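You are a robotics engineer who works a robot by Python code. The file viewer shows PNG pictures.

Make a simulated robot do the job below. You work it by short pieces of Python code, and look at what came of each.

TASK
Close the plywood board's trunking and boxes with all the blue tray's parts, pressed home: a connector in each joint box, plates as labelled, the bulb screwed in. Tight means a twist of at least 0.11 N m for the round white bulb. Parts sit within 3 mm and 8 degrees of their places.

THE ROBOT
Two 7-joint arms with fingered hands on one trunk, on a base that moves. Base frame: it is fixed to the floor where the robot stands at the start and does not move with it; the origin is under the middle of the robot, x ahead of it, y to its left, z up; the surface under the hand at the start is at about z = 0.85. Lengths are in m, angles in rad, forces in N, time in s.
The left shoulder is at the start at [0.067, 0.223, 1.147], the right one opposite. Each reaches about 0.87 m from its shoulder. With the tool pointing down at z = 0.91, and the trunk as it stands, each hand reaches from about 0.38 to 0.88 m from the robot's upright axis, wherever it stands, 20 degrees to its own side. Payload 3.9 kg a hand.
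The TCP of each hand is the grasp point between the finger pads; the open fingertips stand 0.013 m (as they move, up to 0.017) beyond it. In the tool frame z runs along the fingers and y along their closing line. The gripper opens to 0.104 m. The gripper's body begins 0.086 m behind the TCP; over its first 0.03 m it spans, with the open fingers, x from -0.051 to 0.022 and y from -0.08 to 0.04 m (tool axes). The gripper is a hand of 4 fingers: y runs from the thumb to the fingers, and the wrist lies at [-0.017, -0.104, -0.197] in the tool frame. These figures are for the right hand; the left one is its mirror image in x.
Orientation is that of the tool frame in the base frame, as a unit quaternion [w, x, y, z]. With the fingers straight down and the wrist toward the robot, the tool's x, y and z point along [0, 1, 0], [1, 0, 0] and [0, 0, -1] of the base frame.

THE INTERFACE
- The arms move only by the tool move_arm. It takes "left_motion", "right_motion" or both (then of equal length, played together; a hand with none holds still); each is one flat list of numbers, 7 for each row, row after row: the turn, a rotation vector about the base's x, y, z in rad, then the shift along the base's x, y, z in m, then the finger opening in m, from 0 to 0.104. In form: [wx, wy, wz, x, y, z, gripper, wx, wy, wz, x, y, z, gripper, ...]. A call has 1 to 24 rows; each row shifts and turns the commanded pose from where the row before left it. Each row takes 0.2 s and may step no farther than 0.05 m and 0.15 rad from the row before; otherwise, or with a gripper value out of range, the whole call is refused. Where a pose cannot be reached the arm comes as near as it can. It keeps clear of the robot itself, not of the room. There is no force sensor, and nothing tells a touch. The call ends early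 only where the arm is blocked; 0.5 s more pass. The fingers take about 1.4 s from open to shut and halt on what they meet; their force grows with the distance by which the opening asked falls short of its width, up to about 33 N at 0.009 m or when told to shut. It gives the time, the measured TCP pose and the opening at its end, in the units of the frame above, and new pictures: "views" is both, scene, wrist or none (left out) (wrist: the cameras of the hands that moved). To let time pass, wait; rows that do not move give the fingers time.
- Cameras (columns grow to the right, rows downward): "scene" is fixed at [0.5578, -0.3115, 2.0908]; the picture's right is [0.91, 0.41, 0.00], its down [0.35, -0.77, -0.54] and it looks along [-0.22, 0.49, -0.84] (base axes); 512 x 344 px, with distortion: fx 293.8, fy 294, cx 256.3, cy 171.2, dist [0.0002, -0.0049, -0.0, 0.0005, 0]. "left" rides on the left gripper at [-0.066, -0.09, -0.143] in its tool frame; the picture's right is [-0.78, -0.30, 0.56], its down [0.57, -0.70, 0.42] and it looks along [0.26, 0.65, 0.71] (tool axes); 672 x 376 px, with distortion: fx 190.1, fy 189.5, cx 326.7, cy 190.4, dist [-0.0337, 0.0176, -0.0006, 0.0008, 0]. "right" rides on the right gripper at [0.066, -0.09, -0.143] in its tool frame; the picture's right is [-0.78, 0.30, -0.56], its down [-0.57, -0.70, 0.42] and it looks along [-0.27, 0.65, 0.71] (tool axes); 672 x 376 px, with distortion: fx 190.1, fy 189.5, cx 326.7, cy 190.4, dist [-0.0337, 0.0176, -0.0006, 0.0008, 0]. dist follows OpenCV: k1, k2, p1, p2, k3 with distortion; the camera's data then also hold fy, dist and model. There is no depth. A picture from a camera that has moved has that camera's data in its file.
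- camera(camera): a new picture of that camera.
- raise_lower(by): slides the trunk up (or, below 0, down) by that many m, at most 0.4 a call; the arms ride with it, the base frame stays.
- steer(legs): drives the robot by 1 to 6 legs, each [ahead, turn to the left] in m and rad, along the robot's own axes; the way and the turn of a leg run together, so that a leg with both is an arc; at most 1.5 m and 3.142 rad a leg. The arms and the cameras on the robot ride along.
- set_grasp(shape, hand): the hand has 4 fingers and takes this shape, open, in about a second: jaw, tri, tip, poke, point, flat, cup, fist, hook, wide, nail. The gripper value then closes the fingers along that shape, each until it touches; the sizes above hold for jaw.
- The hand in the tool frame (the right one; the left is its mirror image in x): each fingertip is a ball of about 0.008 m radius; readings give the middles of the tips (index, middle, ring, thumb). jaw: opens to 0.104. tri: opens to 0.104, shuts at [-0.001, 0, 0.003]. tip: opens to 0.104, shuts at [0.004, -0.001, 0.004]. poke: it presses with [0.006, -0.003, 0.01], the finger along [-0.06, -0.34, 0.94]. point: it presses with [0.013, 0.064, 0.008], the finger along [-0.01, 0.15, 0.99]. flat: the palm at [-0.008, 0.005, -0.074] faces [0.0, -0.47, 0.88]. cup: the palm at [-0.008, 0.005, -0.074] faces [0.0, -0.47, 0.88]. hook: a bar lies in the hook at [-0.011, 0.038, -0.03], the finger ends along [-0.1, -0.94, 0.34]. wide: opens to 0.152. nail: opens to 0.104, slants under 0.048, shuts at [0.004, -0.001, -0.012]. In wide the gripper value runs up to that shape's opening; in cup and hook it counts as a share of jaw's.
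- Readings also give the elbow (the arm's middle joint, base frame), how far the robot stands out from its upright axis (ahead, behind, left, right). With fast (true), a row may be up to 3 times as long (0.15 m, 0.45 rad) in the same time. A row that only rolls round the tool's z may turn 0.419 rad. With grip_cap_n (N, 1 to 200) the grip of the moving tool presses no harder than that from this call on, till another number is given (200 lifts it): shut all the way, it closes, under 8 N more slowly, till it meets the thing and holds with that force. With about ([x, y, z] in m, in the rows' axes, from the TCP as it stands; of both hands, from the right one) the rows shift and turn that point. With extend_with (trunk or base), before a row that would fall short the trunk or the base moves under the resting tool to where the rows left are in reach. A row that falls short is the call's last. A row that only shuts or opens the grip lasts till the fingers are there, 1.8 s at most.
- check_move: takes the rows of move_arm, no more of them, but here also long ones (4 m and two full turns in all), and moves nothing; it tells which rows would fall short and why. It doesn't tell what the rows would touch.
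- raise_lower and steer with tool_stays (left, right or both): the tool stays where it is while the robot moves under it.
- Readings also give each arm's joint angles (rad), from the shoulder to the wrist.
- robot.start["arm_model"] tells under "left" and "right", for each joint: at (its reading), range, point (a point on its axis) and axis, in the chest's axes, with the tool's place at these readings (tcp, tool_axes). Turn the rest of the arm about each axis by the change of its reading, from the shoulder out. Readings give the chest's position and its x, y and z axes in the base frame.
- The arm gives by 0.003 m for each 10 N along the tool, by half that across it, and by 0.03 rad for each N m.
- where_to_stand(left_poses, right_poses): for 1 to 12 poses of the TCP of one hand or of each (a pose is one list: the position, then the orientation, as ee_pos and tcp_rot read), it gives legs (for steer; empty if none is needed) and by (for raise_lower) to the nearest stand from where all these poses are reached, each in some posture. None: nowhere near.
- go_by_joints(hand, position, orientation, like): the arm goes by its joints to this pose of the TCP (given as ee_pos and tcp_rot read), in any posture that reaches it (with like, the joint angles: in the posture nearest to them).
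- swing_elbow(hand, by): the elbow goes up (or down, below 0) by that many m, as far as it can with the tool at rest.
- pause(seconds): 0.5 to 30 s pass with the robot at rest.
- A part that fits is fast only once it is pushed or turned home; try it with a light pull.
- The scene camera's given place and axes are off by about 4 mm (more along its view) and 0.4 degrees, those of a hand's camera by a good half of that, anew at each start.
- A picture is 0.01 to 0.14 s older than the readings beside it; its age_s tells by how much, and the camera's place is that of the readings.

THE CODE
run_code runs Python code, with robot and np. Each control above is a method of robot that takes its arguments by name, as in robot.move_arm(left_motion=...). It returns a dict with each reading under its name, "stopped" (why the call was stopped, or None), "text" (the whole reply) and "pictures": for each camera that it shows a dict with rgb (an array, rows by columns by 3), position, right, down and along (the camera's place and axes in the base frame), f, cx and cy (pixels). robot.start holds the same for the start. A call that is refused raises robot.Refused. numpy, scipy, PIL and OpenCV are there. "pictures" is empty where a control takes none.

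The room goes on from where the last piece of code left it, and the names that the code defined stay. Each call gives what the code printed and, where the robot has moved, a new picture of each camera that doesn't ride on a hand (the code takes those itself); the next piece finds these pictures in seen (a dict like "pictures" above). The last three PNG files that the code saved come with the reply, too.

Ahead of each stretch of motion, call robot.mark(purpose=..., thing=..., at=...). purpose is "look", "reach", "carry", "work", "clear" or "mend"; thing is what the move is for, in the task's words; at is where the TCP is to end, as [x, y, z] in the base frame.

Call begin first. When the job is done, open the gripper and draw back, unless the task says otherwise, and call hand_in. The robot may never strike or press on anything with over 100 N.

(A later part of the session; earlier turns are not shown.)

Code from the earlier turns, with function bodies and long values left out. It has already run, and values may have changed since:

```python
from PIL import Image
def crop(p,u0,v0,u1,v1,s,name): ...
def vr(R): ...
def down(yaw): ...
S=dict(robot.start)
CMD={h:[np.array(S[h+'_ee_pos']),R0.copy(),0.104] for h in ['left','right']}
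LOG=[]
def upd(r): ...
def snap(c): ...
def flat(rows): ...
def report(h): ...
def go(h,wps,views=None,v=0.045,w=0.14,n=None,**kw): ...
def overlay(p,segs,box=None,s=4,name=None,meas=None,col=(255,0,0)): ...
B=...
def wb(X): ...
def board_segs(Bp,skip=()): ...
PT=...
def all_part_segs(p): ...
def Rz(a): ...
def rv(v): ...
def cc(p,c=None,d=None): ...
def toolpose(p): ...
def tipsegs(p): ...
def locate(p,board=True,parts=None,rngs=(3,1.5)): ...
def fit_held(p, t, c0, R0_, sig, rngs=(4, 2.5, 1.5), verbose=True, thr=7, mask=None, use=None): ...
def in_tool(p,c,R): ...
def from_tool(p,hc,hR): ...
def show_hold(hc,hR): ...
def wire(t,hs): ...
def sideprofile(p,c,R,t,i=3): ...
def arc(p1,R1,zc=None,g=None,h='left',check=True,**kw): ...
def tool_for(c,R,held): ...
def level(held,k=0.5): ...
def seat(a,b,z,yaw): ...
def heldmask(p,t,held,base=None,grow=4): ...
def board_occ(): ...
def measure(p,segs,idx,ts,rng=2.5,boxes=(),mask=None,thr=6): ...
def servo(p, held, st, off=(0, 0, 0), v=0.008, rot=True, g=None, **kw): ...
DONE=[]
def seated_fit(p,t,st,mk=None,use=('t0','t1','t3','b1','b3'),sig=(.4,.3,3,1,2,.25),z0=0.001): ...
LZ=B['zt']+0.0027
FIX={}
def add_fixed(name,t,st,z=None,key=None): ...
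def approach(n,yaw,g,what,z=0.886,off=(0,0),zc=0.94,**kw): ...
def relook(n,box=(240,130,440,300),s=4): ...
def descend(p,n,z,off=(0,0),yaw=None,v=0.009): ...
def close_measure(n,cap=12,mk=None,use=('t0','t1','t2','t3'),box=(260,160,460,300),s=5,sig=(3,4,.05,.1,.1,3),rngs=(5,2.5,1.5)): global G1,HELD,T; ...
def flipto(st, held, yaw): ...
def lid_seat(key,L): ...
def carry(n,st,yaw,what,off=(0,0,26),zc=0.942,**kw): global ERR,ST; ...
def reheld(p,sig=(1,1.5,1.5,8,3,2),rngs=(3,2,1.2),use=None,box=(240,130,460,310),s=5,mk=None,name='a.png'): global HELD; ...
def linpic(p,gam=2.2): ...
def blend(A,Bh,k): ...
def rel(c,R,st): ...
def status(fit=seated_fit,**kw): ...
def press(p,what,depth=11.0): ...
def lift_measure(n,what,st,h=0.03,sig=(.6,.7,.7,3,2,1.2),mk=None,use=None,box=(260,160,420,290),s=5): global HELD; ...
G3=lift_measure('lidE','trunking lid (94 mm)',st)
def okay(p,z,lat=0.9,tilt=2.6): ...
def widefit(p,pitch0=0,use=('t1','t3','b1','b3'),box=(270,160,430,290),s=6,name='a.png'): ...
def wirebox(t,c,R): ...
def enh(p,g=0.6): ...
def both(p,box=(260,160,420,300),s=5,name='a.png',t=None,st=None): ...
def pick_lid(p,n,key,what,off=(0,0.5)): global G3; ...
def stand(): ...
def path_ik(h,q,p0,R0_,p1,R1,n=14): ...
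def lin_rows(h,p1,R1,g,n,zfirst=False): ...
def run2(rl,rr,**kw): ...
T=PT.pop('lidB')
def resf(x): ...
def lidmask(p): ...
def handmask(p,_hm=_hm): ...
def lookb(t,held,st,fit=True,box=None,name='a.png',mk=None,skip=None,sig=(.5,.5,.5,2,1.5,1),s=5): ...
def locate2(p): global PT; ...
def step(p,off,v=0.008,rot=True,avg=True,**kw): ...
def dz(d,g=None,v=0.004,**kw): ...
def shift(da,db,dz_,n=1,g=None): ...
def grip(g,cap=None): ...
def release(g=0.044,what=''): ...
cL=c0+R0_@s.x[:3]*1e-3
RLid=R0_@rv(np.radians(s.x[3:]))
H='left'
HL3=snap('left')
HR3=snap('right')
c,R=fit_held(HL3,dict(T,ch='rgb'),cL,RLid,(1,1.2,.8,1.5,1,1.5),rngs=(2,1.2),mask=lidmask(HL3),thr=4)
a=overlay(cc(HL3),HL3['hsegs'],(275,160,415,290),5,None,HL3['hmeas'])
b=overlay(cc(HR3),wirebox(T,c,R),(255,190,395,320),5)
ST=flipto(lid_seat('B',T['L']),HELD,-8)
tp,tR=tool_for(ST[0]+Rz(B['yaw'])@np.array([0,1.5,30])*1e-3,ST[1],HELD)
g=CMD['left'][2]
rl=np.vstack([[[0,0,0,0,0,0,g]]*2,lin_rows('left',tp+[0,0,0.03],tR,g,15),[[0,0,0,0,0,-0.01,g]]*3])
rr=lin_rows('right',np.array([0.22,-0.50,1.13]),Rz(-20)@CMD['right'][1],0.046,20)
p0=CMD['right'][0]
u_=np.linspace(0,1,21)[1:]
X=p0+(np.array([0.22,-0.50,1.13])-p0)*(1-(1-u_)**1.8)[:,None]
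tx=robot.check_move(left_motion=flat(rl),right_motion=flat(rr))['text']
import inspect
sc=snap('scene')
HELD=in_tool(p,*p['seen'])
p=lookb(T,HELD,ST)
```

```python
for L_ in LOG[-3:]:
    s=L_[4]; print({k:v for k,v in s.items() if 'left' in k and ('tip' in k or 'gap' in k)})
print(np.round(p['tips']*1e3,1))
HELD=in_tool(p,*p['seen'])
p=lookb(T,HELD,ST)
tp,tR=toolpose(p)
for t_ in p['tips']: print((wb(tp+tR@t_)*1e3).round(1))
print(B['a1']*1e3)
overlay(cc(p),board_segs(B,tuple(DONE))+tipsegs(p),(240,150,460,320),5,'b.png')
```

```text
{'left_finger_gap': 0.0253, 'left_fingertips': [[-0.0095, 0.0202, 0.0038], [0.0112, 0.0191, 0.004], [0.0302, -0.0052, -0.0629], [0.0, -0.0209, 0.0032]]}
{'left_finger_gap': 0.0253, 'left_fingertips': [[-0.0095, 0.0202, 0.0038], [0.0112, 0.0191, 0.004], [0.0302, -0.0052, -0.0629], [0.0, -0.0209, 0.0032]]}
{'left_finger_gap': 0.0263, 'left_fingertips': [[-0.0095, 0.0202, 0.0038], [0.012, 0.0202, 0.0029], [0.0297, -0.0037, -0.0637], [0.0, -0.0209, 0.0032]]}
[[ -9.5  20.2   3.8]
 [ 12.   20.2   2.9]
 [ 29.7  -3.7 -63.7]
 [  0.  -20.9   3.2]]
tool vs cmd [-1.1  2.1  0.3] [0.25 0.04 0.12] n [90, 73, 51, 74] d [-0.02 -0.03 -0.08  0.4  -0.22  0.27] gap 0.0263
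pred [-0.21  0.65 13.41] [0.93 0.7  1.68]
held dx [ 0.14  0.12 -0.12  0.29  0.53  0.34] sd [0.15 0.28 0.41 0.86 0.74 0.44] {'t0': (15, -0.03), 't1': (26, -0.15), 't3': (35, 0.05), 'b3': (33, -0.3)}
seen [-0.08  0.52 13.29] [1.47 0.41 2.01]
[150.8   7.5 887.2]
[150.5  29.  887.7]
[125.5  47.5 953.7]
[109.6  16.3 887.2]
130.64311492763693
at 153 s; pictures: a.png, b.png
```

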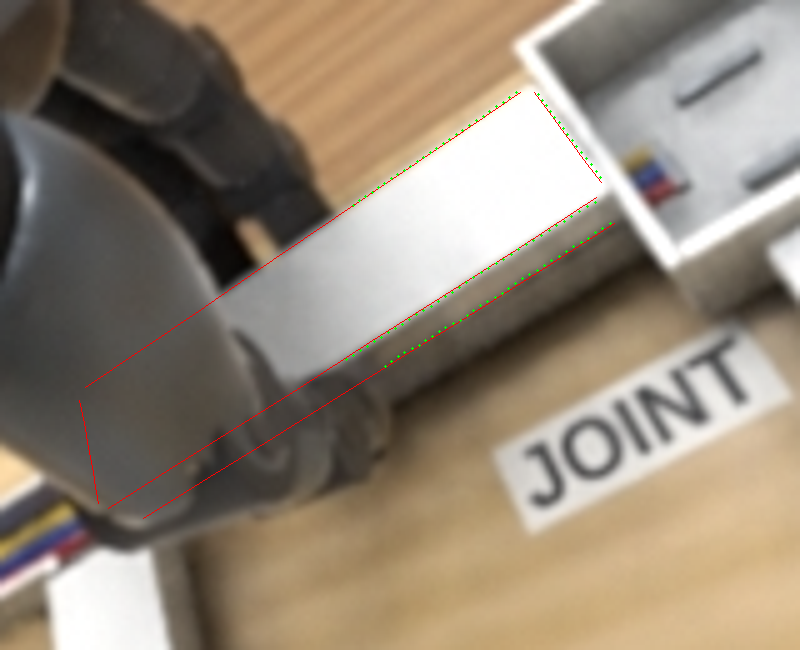

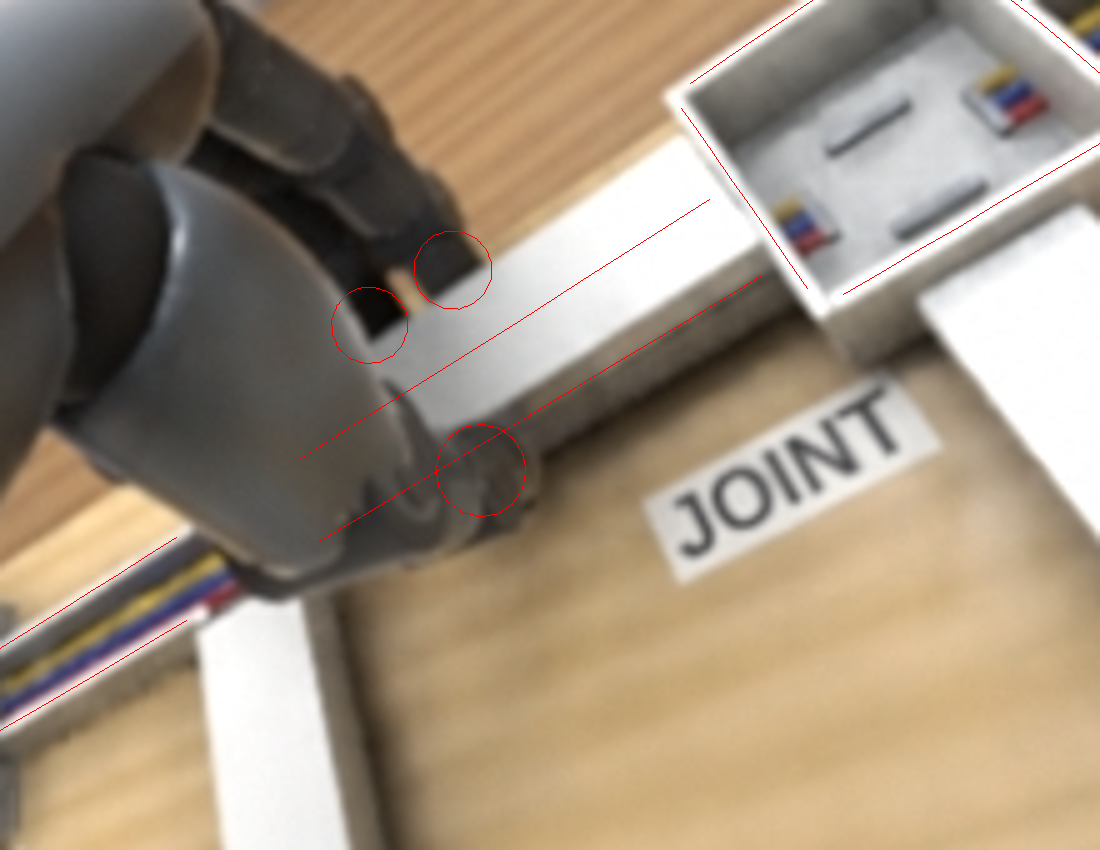

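```python
HELD=in_tool(p,*p['seen'])
step(p,(0,0.5,8.7))
p=lookb(T,HELD,ST); print(np.round(p['tips']*1e3,1).tolist())
```

```text
left t=153.2 pos [ 0.5815 -0.1791  0.8874] err mm [-1.1  4.7  1.5] rot err [0.12 0.11 0.25] gap 0.0263 q [ 0.43  0.38 -0.85  1.48 -0.05 -1.21  1.31]
tool vs cmd [-0.5  2.8  0.1] [-0.01 -0.02  0.43] n [93, 72, 54, 74] d [-0.09 -0.05 -0.16 -0.45 -1.7   0.61] gap 0.0263
pred [0.32 1.09 8.76] [-0.25 -0.09  0.31]
held dx [ 0.05 -0.12 -0.06  0.18  1.4  -0.38] sd [0.15 0.28 0.42 0.87 0.75 0.43] {'t0': (15, -0.04), 't1': (26, -0.03), 't3': (35, 0.05), 'b3': (34, -0.0)}
seen [0.2  1.04 8.71] [ 1.16 -0.27 -0.07]
[[-9.5, 20.2, 3.8], [12.0, 20.2, 2.9], [29.7, -3.7, -63.7], [0.0, -20.9, 3.2]]
at 153 s; pictures: scene, a.png
```

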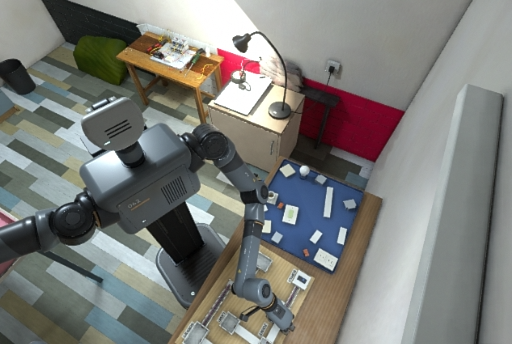

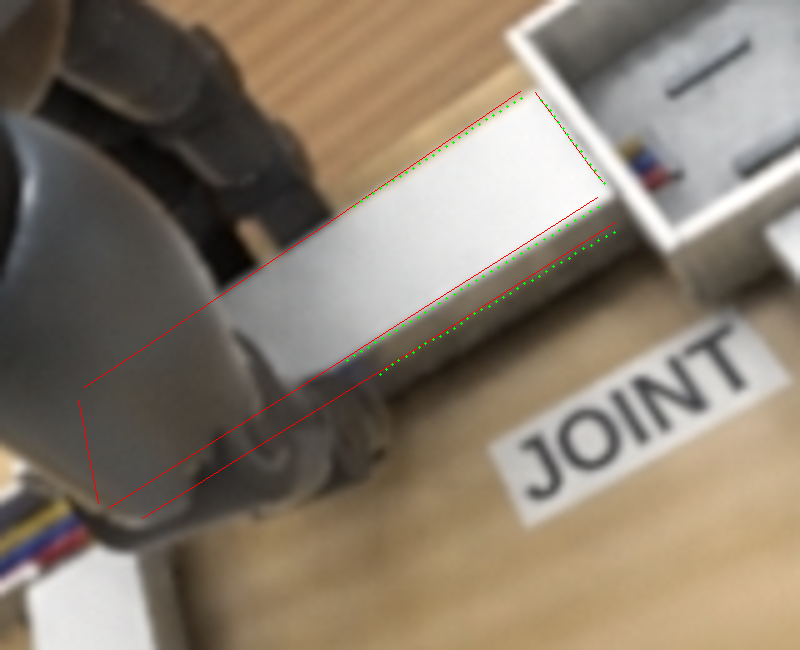

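```python
HELD=in_tool(p,*p['seen'])
step(p,(0,0.0,3.0),v=0.004,rot=False)
p=lookb(T,HELD,ST); print(np.round(p['tips']*1e3,1).tolist())
```

```text
left t=154.1 pos [ 0.5828 -0.1826  0.879 ] err mm [ 0.5  2.  -1.2] rot err [0.12 0.11 0.41] gap 0.0264 q [ 0.44  0.38 -0.87  1.46 -0.05 -1.2   1.33]
tool vs cmd [-0.1  2.6 -0.3] [0.1  0.08 0.54] n [94, 71, 51, 74] d [ 0.   -0.02 -0.13  0.07 -1.42 -0.01] gap 0.0264
pred [0.4  0.05 2.73] [ 1.25 -0.14  0.04]
held dx [ 0.85 -0.43  0.07 -0.03 -1.39  0.11] sd [0.15 0.28 0.42 0.86 0.73 0.43] {'t0': (15, 0.06), 't1': (27, 0.11), 't3': (36, -0.11), 'b3': (28, 0.45)}
seen [-0.03 -0.8   2.78] [-0.13 -0.12  0.15]
[[-9.5, 20.2, 3.8], [12.0, 20.2, 2.9], [29.7, -3.7, -63.7], [0.0, -20.9, 3.2]]
at 154 s; pictures: scene, a.png
```

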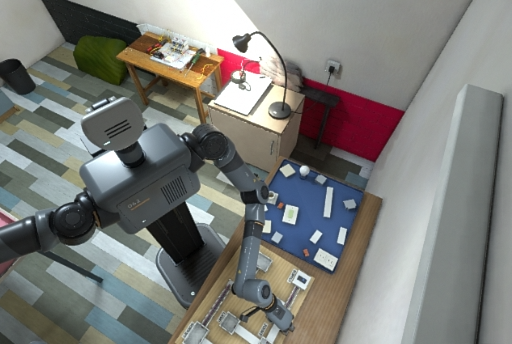

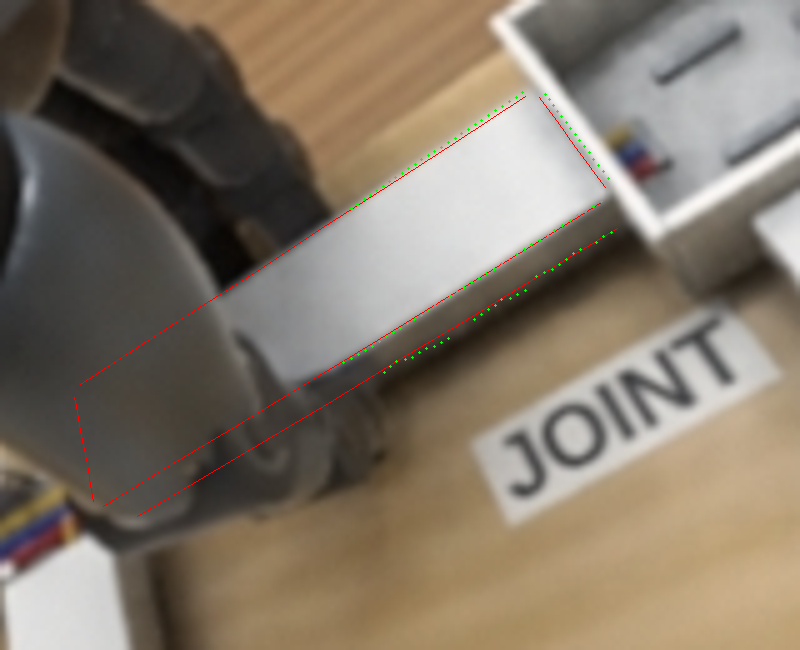

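```python
robot.mark(purpose='work',thing='trunking lid (tee to joint box)',at=[float(x) for x in ST[0]+[0,0,0.0052]])
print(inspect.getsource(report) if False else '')
grip(0.034)
dz(3.9)
grip(0.0,12); upd(robot.pause(seconds=0.5))
p=snap('left'); p['skip']=tuple(DONE); p['mask']=heldmask(p,T,HELD,grow=7); tp,tR=locate2(p)
c,R=seated_fit(p,T,ST,z0=0.002); HELD=in_tool(p,c,R); show_hold(*HELD); print(S['left_finger_gap'],((tp-CMD[H][0])*1e3).round(1))
overlay(cc(p),p['hsegs'],(270,160,430,290),5,'a.png',p['hmeas'])
```

```text
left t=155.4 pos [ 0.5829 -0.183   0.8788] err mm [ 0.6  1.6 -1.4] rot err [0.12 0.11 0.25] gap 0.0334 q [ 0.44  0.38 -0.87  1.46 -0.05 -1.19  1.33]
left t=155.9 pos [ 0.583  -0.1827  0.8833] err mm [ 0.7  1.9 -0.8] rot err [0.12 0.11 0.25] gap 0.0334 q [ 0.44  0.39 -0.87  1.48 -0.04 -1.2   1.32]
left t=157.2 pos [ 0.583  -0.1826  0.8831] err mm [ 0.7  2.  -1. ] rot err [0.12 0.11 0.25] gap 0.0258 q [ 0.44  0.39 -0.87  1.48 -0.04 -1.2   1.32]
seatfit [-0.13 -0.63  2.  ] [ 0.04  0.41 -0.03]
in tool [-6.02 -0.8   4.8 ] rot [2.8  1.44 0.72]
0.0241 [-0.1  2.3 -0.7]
at 158 s; pictures: scene, a.png
```

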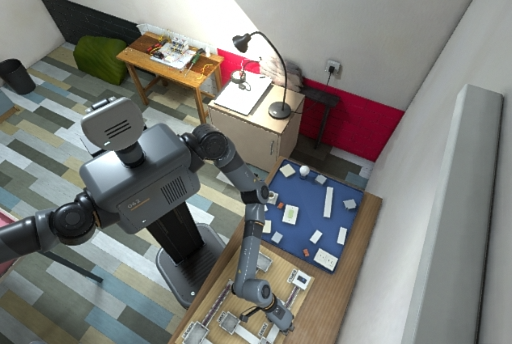

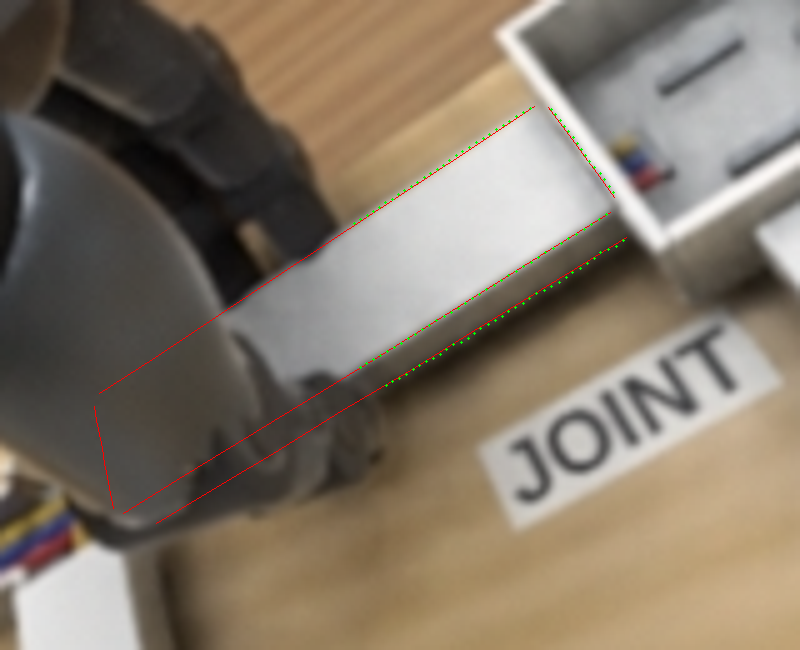

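```python
d=press(p,'trunking lid (tee to joint box)')
p,r_=status(z0=0.0005)
if r_[0][2]<0.8:
    dz(d+3.0); p,r_=status(z0=0.0005)
overlay(cc(p),p['hsegs'],(270,160,430,290),5,'a.png',p['hmeas'])
```

```text
left t=159.1 pos [ 0.5818 -0.1835  0.8795] err mm [-0.5  1.1  8.4] rot err [-0.16 -0.28  0.17] gap 0.0244 q [ 0.44  0.38 -0.87  1.45 -0.06 -1.18  1.33]
tool vs cmd [-0.1  1.8  8. ] [-0.19 -0.42  0.45] n [92, 70, 51, 74] d [-0.   -0.03 -0.08  0.52 -0.82  0.78] gap 0.0244
pred [-0.04 -1.18 -2.32] [-0.12 -0.13 -0.07]
seatfit [-0.1  -0.61  0.75] [-0.53  0.2  -0.01]
left t=160.4 pos [ 0.5809 -0.1825  0.8852] err mm [-1.4  2.1  0.1] rot err [-0.12  0.21  0.24] gap 0.0241 q [ 0.44  0.38 -0.86  1.48 -0.05 -1.21  1.32]
tool vs cmd [ 0.2  2.4 -0.3] [0.07 0.14 0.46] n [94, 71, 53, 74] d [ 0.01 -0.03 -0.11  0.17 -0.88  0.58] gap 0.0241
pred [ 0.14 -0.45  3.32] [ 0.06  0.46 -0.05]
seatfit [-0.04 -0.63  0.02] [ 0.33  0.03 -0.02]
at 160 s; pictures: scene, a.png
```

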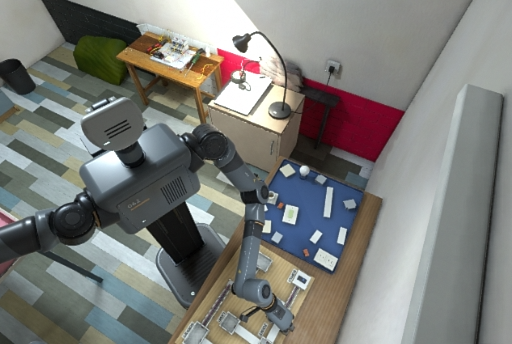

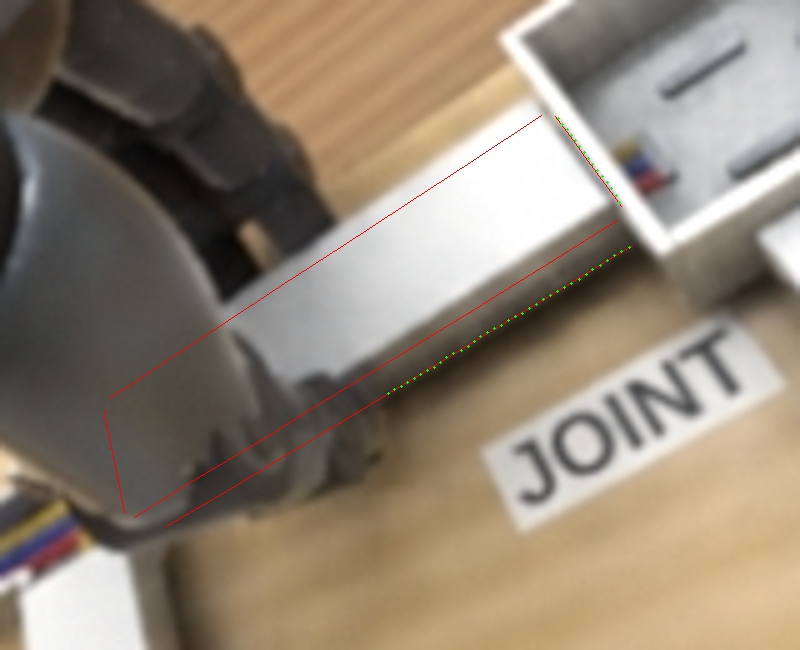

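```python
for L_ in LOG[-4:]:
    s=L_[4]; print(L_[1].round(4),{k:v for k,v in s.items() if 'left' in k and ('tip' in k or 'gap' in k or 'ee_pos' in k)})
c,R=fit_held(p,dict(T,ch='rgb'),*from_tool(p,*HELD),(.5,.5,2,2,1.5,1),rngs=(2,1.2),mask=lidmask(p),thr=5); print(*rel(c,R,ST)); show_hold(*in_tool(p,c,R))
overlay(cc(p),p['hsegs'],(270,160,430,290),5,'a.png',p['hmeas'])
print({k:(round(v['L']*1e3,1),round(v['x']*1e3),round(v['y']*1e3)) for k,v in FIX.items()})
print((wb(ST[0])*1e3).round(1), (B['bj']+.0278)*1e3, (B['bt']-.0124)*1e3)
sc=snap('scene'); crop(sc,230,250,330,344,9,'b.png')
```

```text
[ 0.5823 -0.1846  0.8841] {'left_ee_pos': [0.583, -0.1827, 0.8833], 'left_finger_gap': 0.0334, 'left_fingertips': [[-0.0086, 0.0253, 0.0043], [0.0109, 0.0243, 0.0044], [0.0298, -0.0071, -0.0541], [0.0003, -0.0242, 0.003]]}
[ 0.5823 -0.1846  0.8841] {'left_ee_pos': [0.583, -0.1826, 0.8831], 'left_finger_gap': 0.0258, 'left_fingertips': [[-0.0079, 0.0187, 0.0026], [0.0115, 0.0189, 0.0038], [0.0303, -0.0074, -0.0589], [0.0007, -0.0221, 0.0016]]}
[ 0.5823 -0.1846  0.8711] {'left_ee_pos': [0.5818, -0.1835, 0.8795], 'left_finger_gap': 0.0244, 'left_fingertips': [[-0.0079, 0.0187, 0.0026], [0.0111, 0.0177, 0.0037], [0.0299, -0.0053, -0.0635], [0.0015, -0.0211, 0.0015]]}
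[ 0.5823 -0.1846  0.8851] {'left_ee_pos': [0.5809, -0.1825, 0.8852], 'left_finger_gap': 0.0241, 'left_fingertips': [[-0.0079, 0.0187, 0.0026], [0.0114, 0.0186, 0.004], [0.0299, -0.0053, -0.0635], [0.0006, -0.0205, 0.0027]]}
held dx [ 0.03  0.17  1.69  0.16 -0.76  0.33] sd [0.15 0.43 0.71 0.91 0.74 0.44] {'t0': (15, 0.02), 't1': (27, 0.01), 't3': (35, -0.01), 'b3': (24, -0.06)}
[ 0.32 -0.49  5.01] [-0.7   0.3   0.28]
in tool [-6.13 -0.59  3.12] rot [2.04 1.27 1.05]
{'lidC': (134.0, 509, -106), 'lidG': (np.float64(186.0), 448, -357), 'lidE': (np.float64(94.2), 494, -261)}
[130.6  10.4 877. ] -46.40569219089003 68.90498179344829
at 160 s; pictures: a.png, b.png
```

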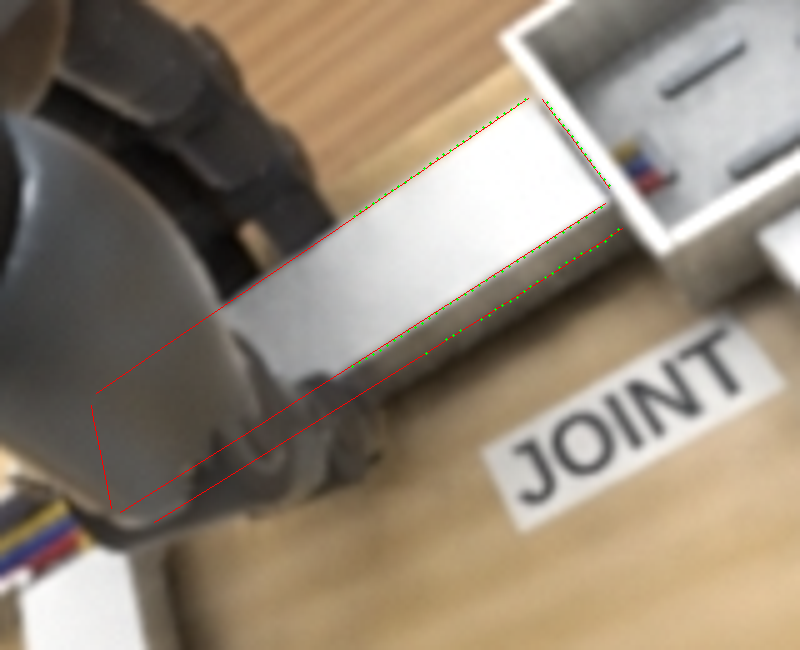

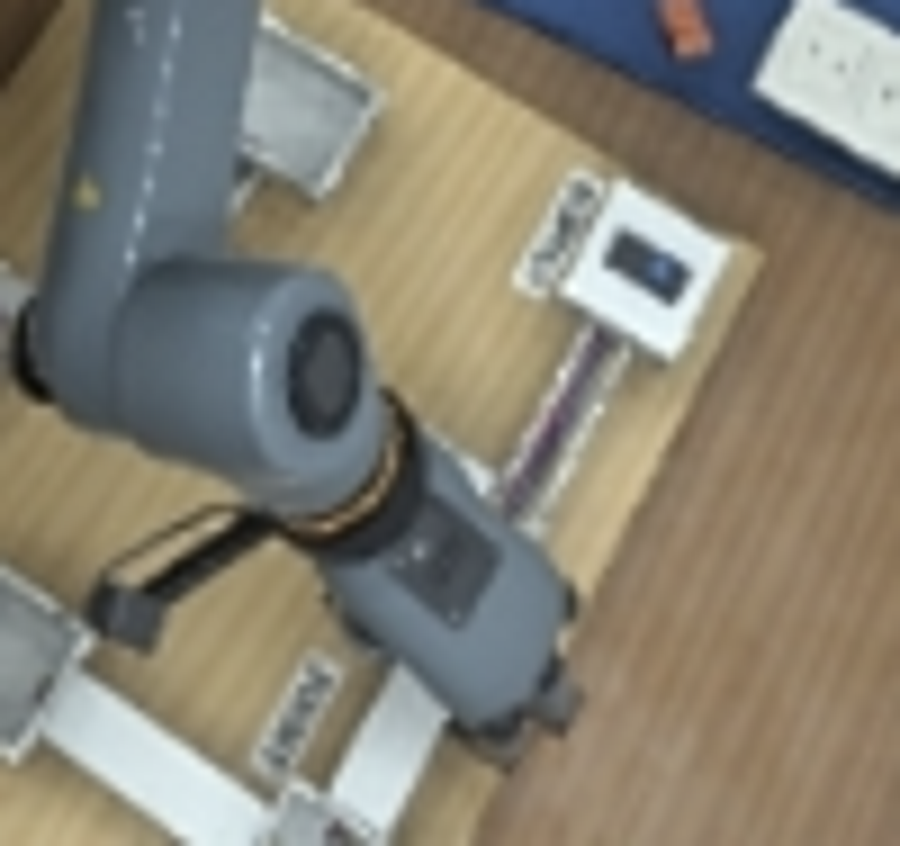

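```python
HELD=in_tool(p,c,R)
robot.mark(purpose='mend',thing='trunking lid (tee to joint box)',at=[float(x) for x in ST[0]+[0,0,0.0062]])
tp,tR=toolpose(p); e=tp-CMD[H][0]
shift(-0.2,0.3,-2.8)
grip(0.034)
R_=down(B['yaw']); tgt=ST[0]+[0,0,0.002+0.0063]+R_@np.array([0,0.0007,0])+Rz(B['yaw'])@np.array([0,-0.0006,0])
go(H,[(tgt-np.array([0,0.0012,-0.0006]),R_,None)],v=0.008)
grip(0.0,16); upd(robot.pause(seconds=0.5))
p=snap('left'); p['skip']=tuple(DONE); p['mask']=heldmask(p,T,(np.array([0,-.0007,.0063]),HELD[1]),grow=7); tp,tR=locate2(p)
c,R=seated_fit(p,T,ST,z0=0.002); HELD=in_tool(p,c,R); show_hold(*HELD); print(S['left_finger_gap'],((tp-CMD[H][0])*1e3).round(1))
overlay(cc(p),p['hsegs'],(270,160,430,290),5,'a.png',p['hmeas'])
```

```text
left t=161.0 pos [ 0.5824 -0.1821  0.8822] err mm [ 0.2  2.2 -0.1] rot err [-0.12  0.21  0.24] gap 0.024 q [ 0.43  0.38 -0.86  1.47 -0.05 -1.2   1.32]
left t=162.5 pos [ 0.5826 -0.1819  0.8822] err mm [ 0.4  2.4 -0.1] rot err [-0.12  0.21  0.24] gap 0.0338 q [ 0.43  0.38 -0.86  1.47 -0.05 -1.2   1.32]
left t=164.0 pos [ 0.58   -0.1871  0.885 ] err mm [-1.4  2.6 -0.9] rot err [-0.06  0.25 -0.16] gap 0.0343 q [ 0.47  0.35 -0.87  1.44 -0.04 -1.27  1.31]
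left t=165.5 pos [ 0.5801 -0.1875  0.885 ] err mm [-1.3  2.2 -0.9] rot err [-0.06  0.25 -0.16] gap 0.0234 q [ 0.47  0.35 -0.87  1.44 -0.04 -1.27  1.3 ]
seatfit [-0.12 -0.14  0.91] [-0.71  0.46 -0.05]
in tool [-0.15 -0.1   7.64] rot [-0.71  0.34 -0.11]
0.0234 [-0.6  1.9 -0.3]
at 166 s; pictures: scene, a.png
```

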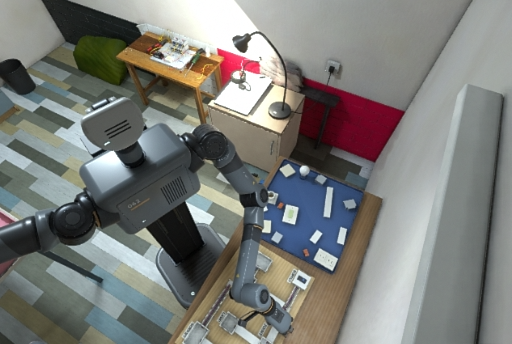

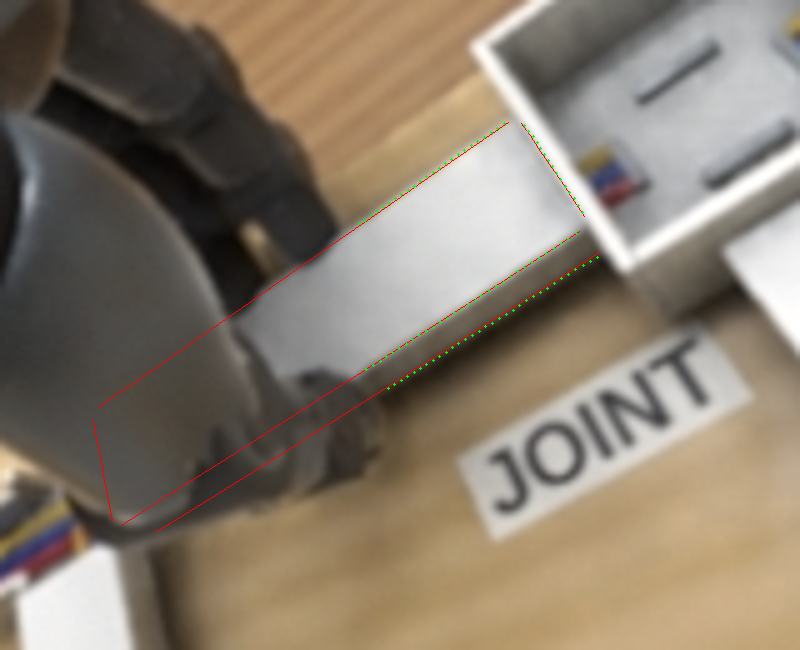

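```python
d=press(p,'trunking lid (tee to joint box)',12.0)
p,r_=status(z0=0.0005)
overlay(cc(p),p['hsegs'],(270,160,430,290),5,'a.png',p['hmeas']); print(np.round(p['tips']*1e3,1).tolist())
```

```text
left t=167.2 pos [ 0.5807 -0.1872  0.8818] err mm [-0.7  2.5  8.8] rot err [-0.35 -0.3  -0.33] gap 0.0243 q [ 0.47  0.34 -0.87  1.41 -0.05 -1.24  1.31]
tool vs cmd [-0.1  1.4  8. ] [-0.26 -0.37  0.02] n [94, 72, 51, 74] d [ 0.03 -0.04 -0.06 -0.3  -1.45  0.68] gap 0.0243
pred [ 0.52 -0.56 -3.7 ] [-0.92 -0.07 -0.09]
seatfit [-0.05  0.03 -0.07] [-0.33  0.41  0.01]
[[-7.4, 17.4, 2.4], [11.1, 17.6, 3.4], [30.0, -5.2, -64.4], [1.6, -20.5, 2.8]]
at 167 s; pictures: scene, a.png
```

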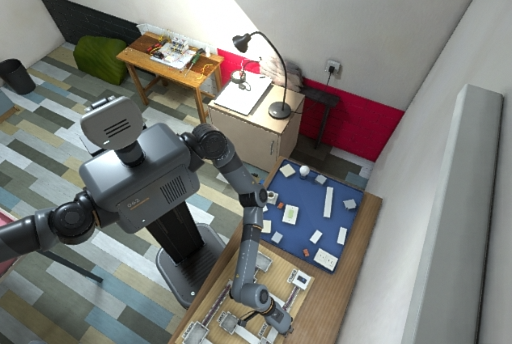

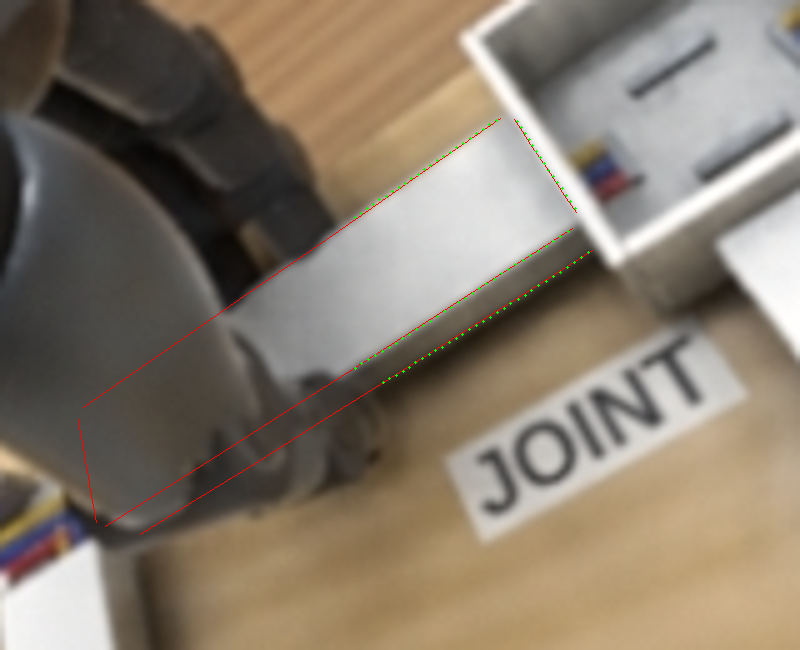

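```python
dz(d+1.8); p,r_=status(z0=0.0005)
overlay(cc(p),p['hsegs'],(270,160,430,290),5,'a.png',p['hmeas'])
print(PT['lidH'],PT['lidF'],PT['lidA'],PT['lidD'])
```

```text
left t=168.3 pos [ 0.5811 -0.1881  0.8841] err mm [-0.3  1.6 -2.7] rot err [-0.06  0.25 -0.16] gap 0.0238 q [ 0.47  0.35 -0.86  1.44 -0.04 -1.27  1.3 ]
tool vs cmd [-0.3  1.9 -2.8] [0.01 0.21 0.04] n [94, 74, 53, 74] d [-0.04 -0.08 -0.09  0.05 -0.1   1.32] gap 0.0238
pred [ 0.17 -0.12 -0.7 ] [-0.73  0.55 -0.07]
seatfit [-0.03  0.05 -0.13] [-0.56  0.48 -0.08]
{'x': np.float64(0.6040074160124311), 'y': np.float64(0.3899221350562463), 'yaw': np.float64(101.1350511958743), 'L': np.float64(0.15780685006108414), 'W': 0.0275, 'z': np.float64(0.8609106193044743), 'h': 0.0105, 'k': 'lid'} {'x': np.float64(0.6044901855847709), 'y': np.float64(0.20385618206517114), 'yaw': np.float64(75.0303170643616), 'L': np.float64(0.05792001850362804), 'W': 0.0275, 'z': np.float64(0.8609106193044743), 'h': 0.0105, 'k': 'lid'} {'x': np.float64(0.7060880742666694), 'y': np.float64(0.25447755094526814), 'yaw': np.float64(93.86798618944323), 'L': np.float64(0.07603704708399737), 'W': 0.0275, 'z': np.float64(0.8609106193044743), 'h': 0.0105, 'k': 'lid'} {'x': np.float64(0.3391344611146629), 'y': np.float64(0.22948131551324388), 'yaw': np.float64(44.52059048989838), 'L': np.float64(0.039821092430545095), 'W': 0.0275, 'z': np.float64(0.8609106193044743), 'h': 0.0105, 'k': 'lid'}
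at 168 s; pictures: scene, a.png
```

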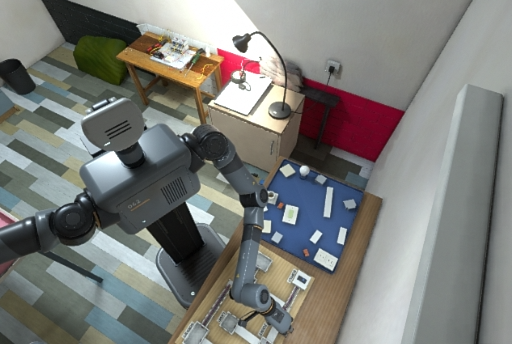

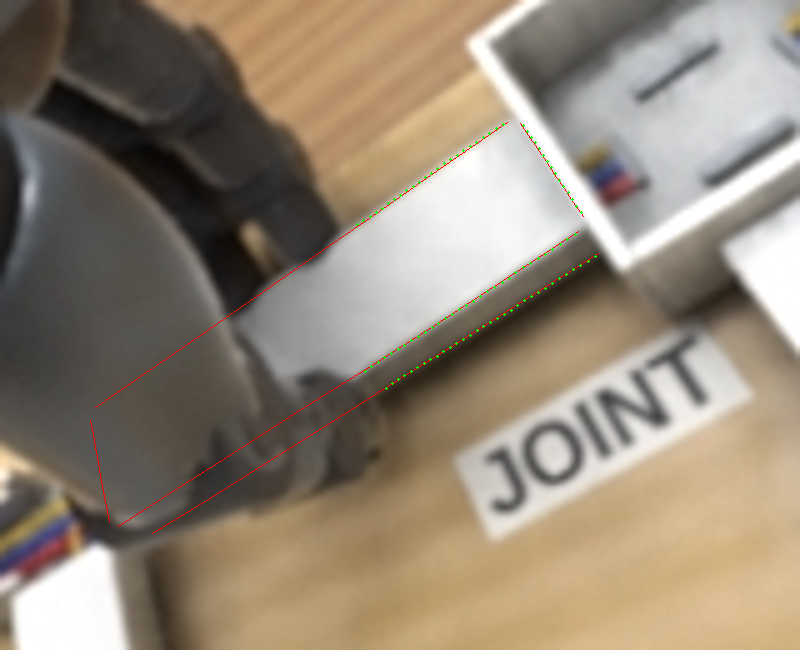

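```python
add_fixed('lidB',T,ST,LZ,'B')
release(0.044,'trunking lid (tee to joint box)')
p=approach('lidH',PT['lidH']['yaw']-90,0.044,'trunking lid (socket box to end cap)',off=(0,0.5))
crop(p,0,0,672,376,2,'b.png')
```

```text
left t=170.3 pos [ 0.58   -0.1865  0.8856] err mm [-1.4  3.2 -1.2] rot err [ 0.01  0.16 -0.16] gap 0.044 q [ 0.46  0.35 -0.86  1.44 -0.04 -1.27  1.3 ]
left t=174.1 pos [0.6044 0.3921 0.8874] err mm [-0.6  2.1  0.4] rot err [-0.19  0.31 -0.17] gap 0.044 q [-0.58  1.05  0.04  1.7   0.48 -0.64  0.95]
lidH moved 0.0 -0.4 -0.1 pts 63 tool vs cmd [-1.6  2.1 -0.3] tips [[-9.5, 30.0, 4.3], [11.4, 30.4, 4.5], [1.5, -30.1, 3.8]]
at 174 s; pictures: scene, a.png, b.png
```

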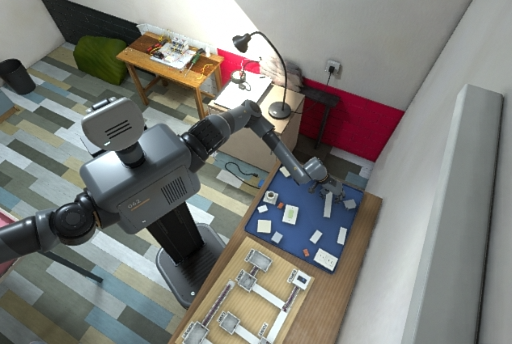

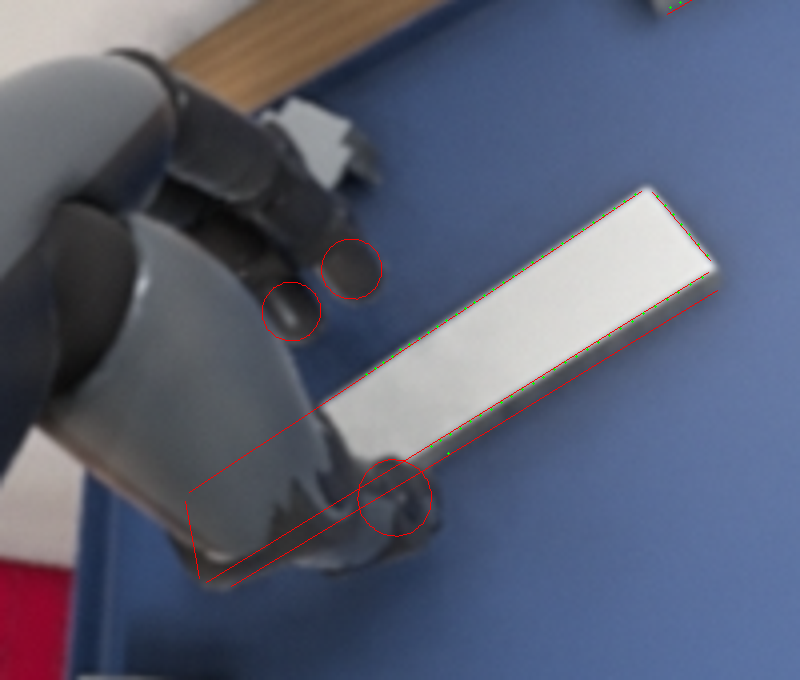

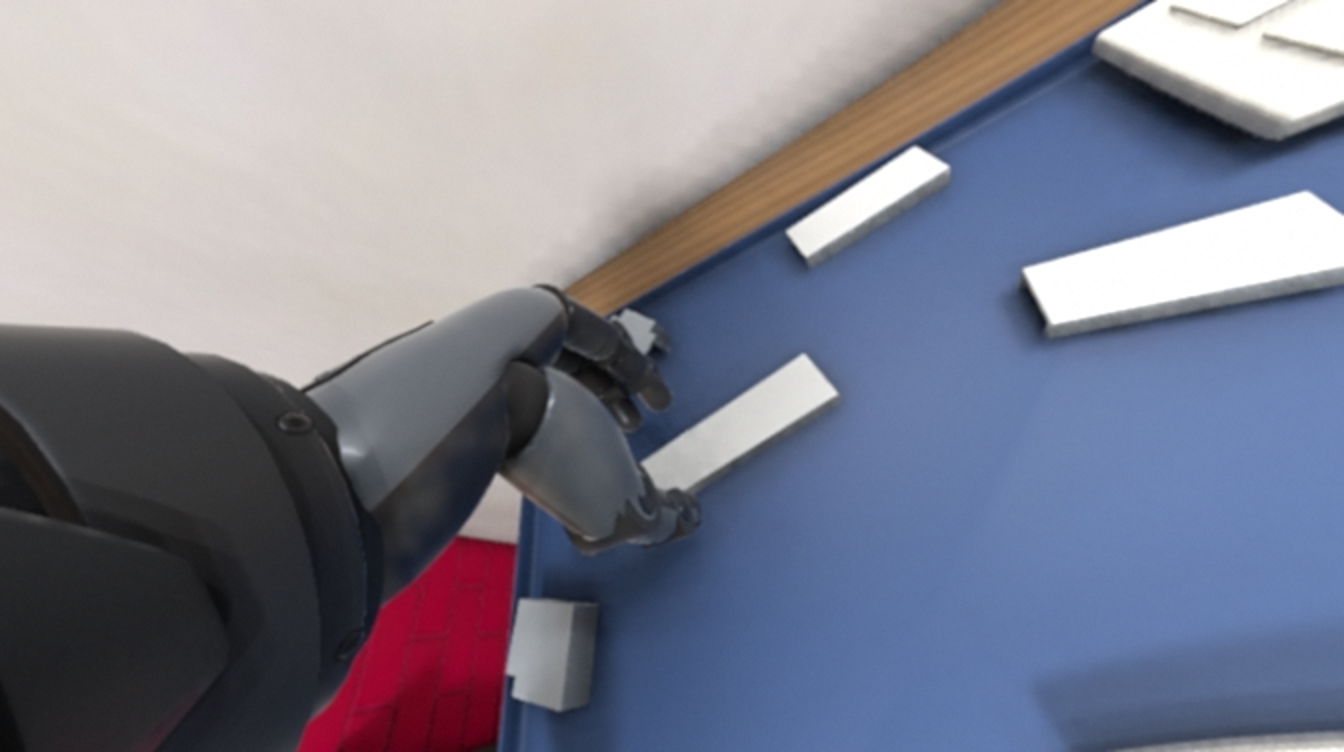

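```python
PH1=p; KEEP={'H1':p}
def pick_lid(p,n,key,what,off=(0,0.5),cap=6,z=0.8652,**kw):
    global G3
    descend(p,n,z,off,**kw)
    q=snap('left'); q['skip']=tuple(DONE); tp,tR=locate(q); print('at',tp.round(4)); KEEP[key+'2']=q
    if tp[2]>0.8668: print('HIGH'); overlay(cc(q),all_part_segs(q)+tipsegs(q),(270,140,400,280),6,'a.png'); return False
    close_measure(n,cap,box=(260,160,420,290))
    G3=lift_measure(n,what,lid_seat(key,T['L'])); KEEP[key+'3']=G3; print('gap',S['left_finger_gap']); return len(G3['hmeas'])>30
print(pick_lid(p,'lidH','H','trunking lid (socket box to end cap)'))
```

```text
left t=175.1 pos [0.6039 0.391  0.8677] err mm [-1.8  2.6  1.9] rot err [-0.18  0.15 -0.17] gap 0.044 q [-0.53  1.01 -0.    1.65  0.44 -0.61  0.95]
at [0.6043 0.3913 0.8663]
left t=176.0 pos [0.6038 0.3911 0.8677] err mm [-1.9  2.7  1.9] rot err [-0.18  0.15 -0.17] gap 0.0275 q [-0.53  1.01 -0.    1.65  0.44 -0.61  0.95]
gap 0.0257 tool z 0.8662 vs cmd [-1.1  2.9  0.4] tips [[-8.5, 19.0, 3.9], [10.0, 18.9, 3.8], [-0.1, -22.5, 2.0]]
held dx [ 0.06  1.1  -0.01  0.01  0.02  0.43] sd [0.13 0.15 0.05 0.1  0.09 0.08] {'t0': (15, -0.05), 't1': (58, -0.1), 't2': (15, -0.04), 't3': (41, -0.05)}
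in tool [-1.49 -1.88  5.28] rot [-0.04 -0.11  0.5 ]
left t=177.4 pos [0.6051 0.3912 0.8954] err mm [-0.6  2.8 -0.4] rot err [-0.18  0.15 -0.17] gap 0.0245 q [-0.59  1.06  0.06  1.72  0.49 -0.65  0.95]
held dx [ 0.07 -0.57 -0.05  0.4   1.56  0.22] sd [0.16 0.28 0.4  0.69 0.36 0.2 ] {'t0': (15, -0.04), 't1': (47, -0.05), 'b1': (56, -0.01), 't2': (15, -0.04), 't3': (39, 0.05)}
in tool [-1.41 -1.31  5.32] rot [-1.59  0.28  0.72]
gap 0.0245
True
at 177 s; pictures: scene, a.png, b.png
```

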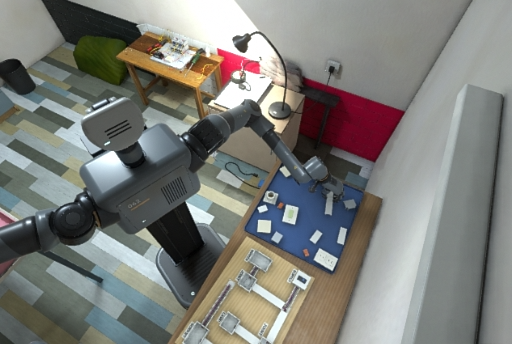

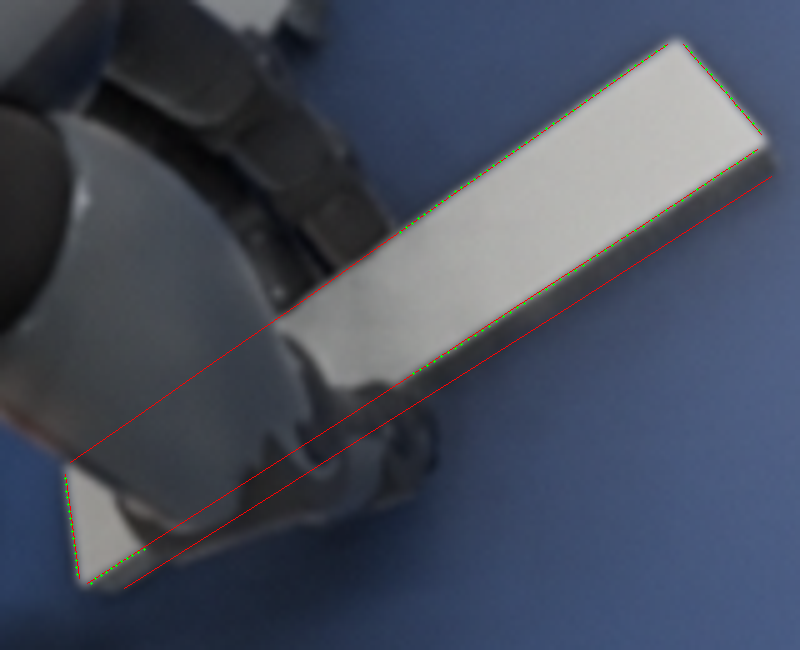

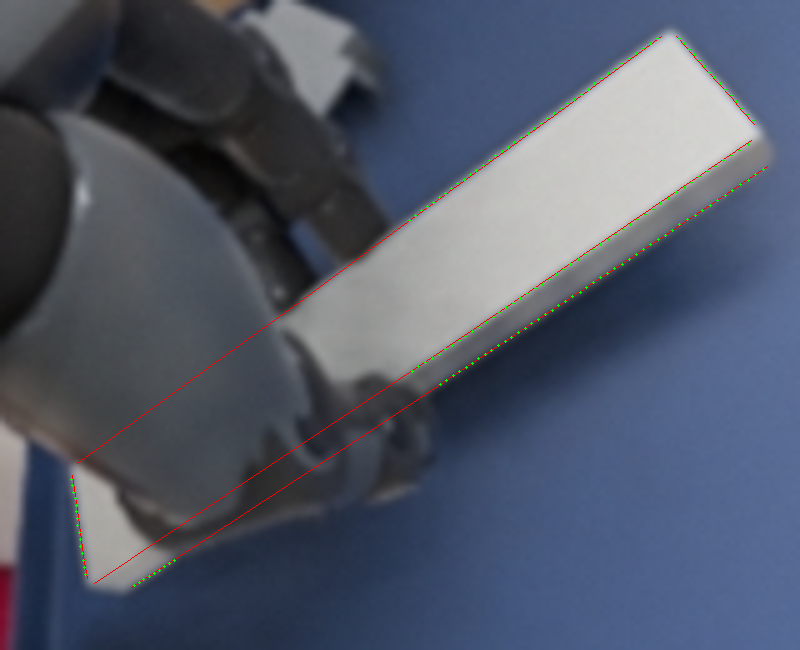

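```python
carry('lidH',lid_seat('H',T['L']),-8,'trunking lid (socket box to end cap)',off=(0,1.5,23))
p=lookb(T,HELD,ST,box=(260,150,440,300))
```

```text
left t=181.7 pos [ 0.344  -0.2137  0.9061] err mm [-1.9  3.6  0.3] rot err [ 0.06  0.07 -0.25] gap 0.0255 q [ 0.14  0.14 -1.14  1.76 -0.47 -1.64  1.42]
tool vs cmd [-1.7  3.4  0.8] [ 0.09 -0.01 -0.15] n [190, 123, 60, 25] d [-0.04  0.   -0.07  0.68 -1.09  0.02] gap 0.0255
pred [-2.18  4.59 24.34] [ 0.09 -0.   -0.15]
held dx [ 0.36 -0.41 -0.32  1.06  0.12  0.47] sd [0.15 0.24 0.33 0.66 0.32 0.19] {'t0': (15, -0.07), 't1': (58, -0.13), 'b1': (54, 0.01), 't2': (15, -0.14), 't3': (39, 0.05)}
seen [-1.76  4.96 24.01] [-0.03  1.06  0.32]
at 182 s; pictures: scene, a.png
```

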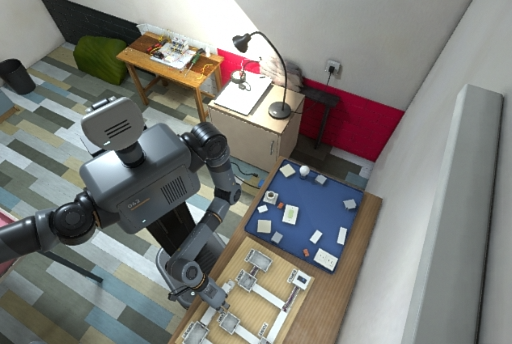

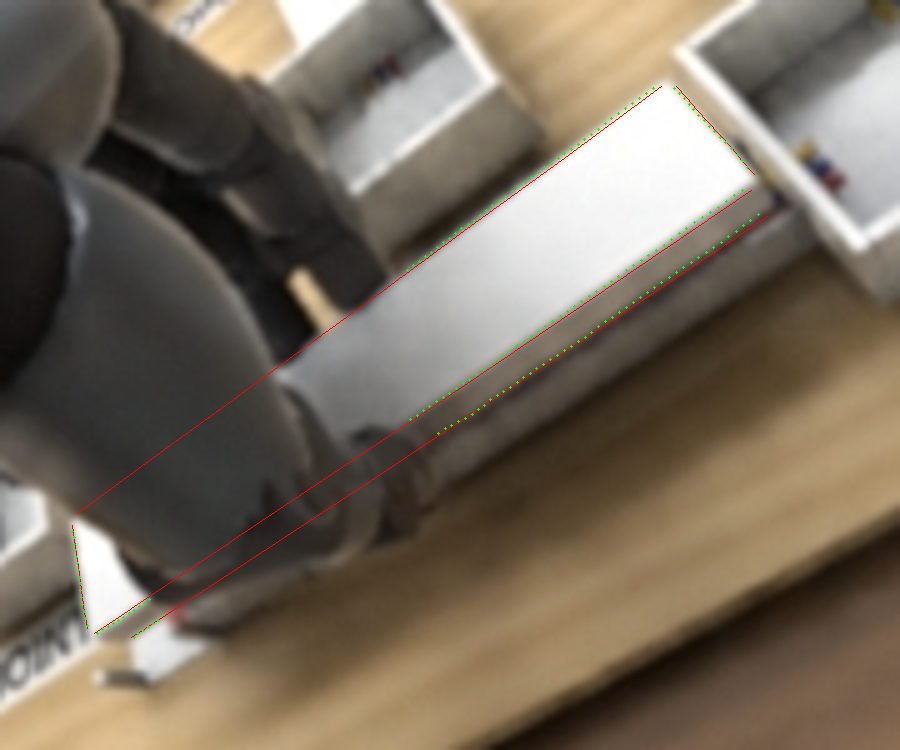

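```python
def mix(p,k=0.7):
    global HELD
    c,R=in_tool(p,*p['seen']); HELD=(HELD[0]+k*(c-HELD[0]),rv(k*vr(R@HELD[1].T))@HELD[1])
mix(p)
step(p,(0,1.2,12))
p=lookb(T,HELD,ST,box=(260,150,440,300))
```

```text
left t=182.6 pos [ 0.3447 -0.2192  0.8932] err mm [-2.5  1.9 -0.5] rot err [-0.12  0.26 -0.08] gap 0.0259 q [ 0.15  0.13 -1.14  1.71 -0.48 -1.61  1.45]
tool vs cmd [-1.7  2.   0.2] [-0.08  0.09  0.06] n [168, 122, 58, 25] d [-0.05  0.01 -0.07  0.94 -0.9  -1.34] gap 0.0259
pred [ 0.24 -0.14 11.39] [-0.18  0.08  0.21]
held dx [-0.46  0.13  0.24  0.68 -0.21  0.12] sd [0.2  0.25 0.34 0.66 0.33 0.2 ] {'t0': (15, 0.04), 't1': (58, -0.06), 'b1': (53, 0.09), 't2': (3, 0.14), 't3': (39, -0.03)}
seen [ 0.11 -0.6  11.63] [0.03 0.76 0.34]
at 183 s; pictures: scene, a.png
```

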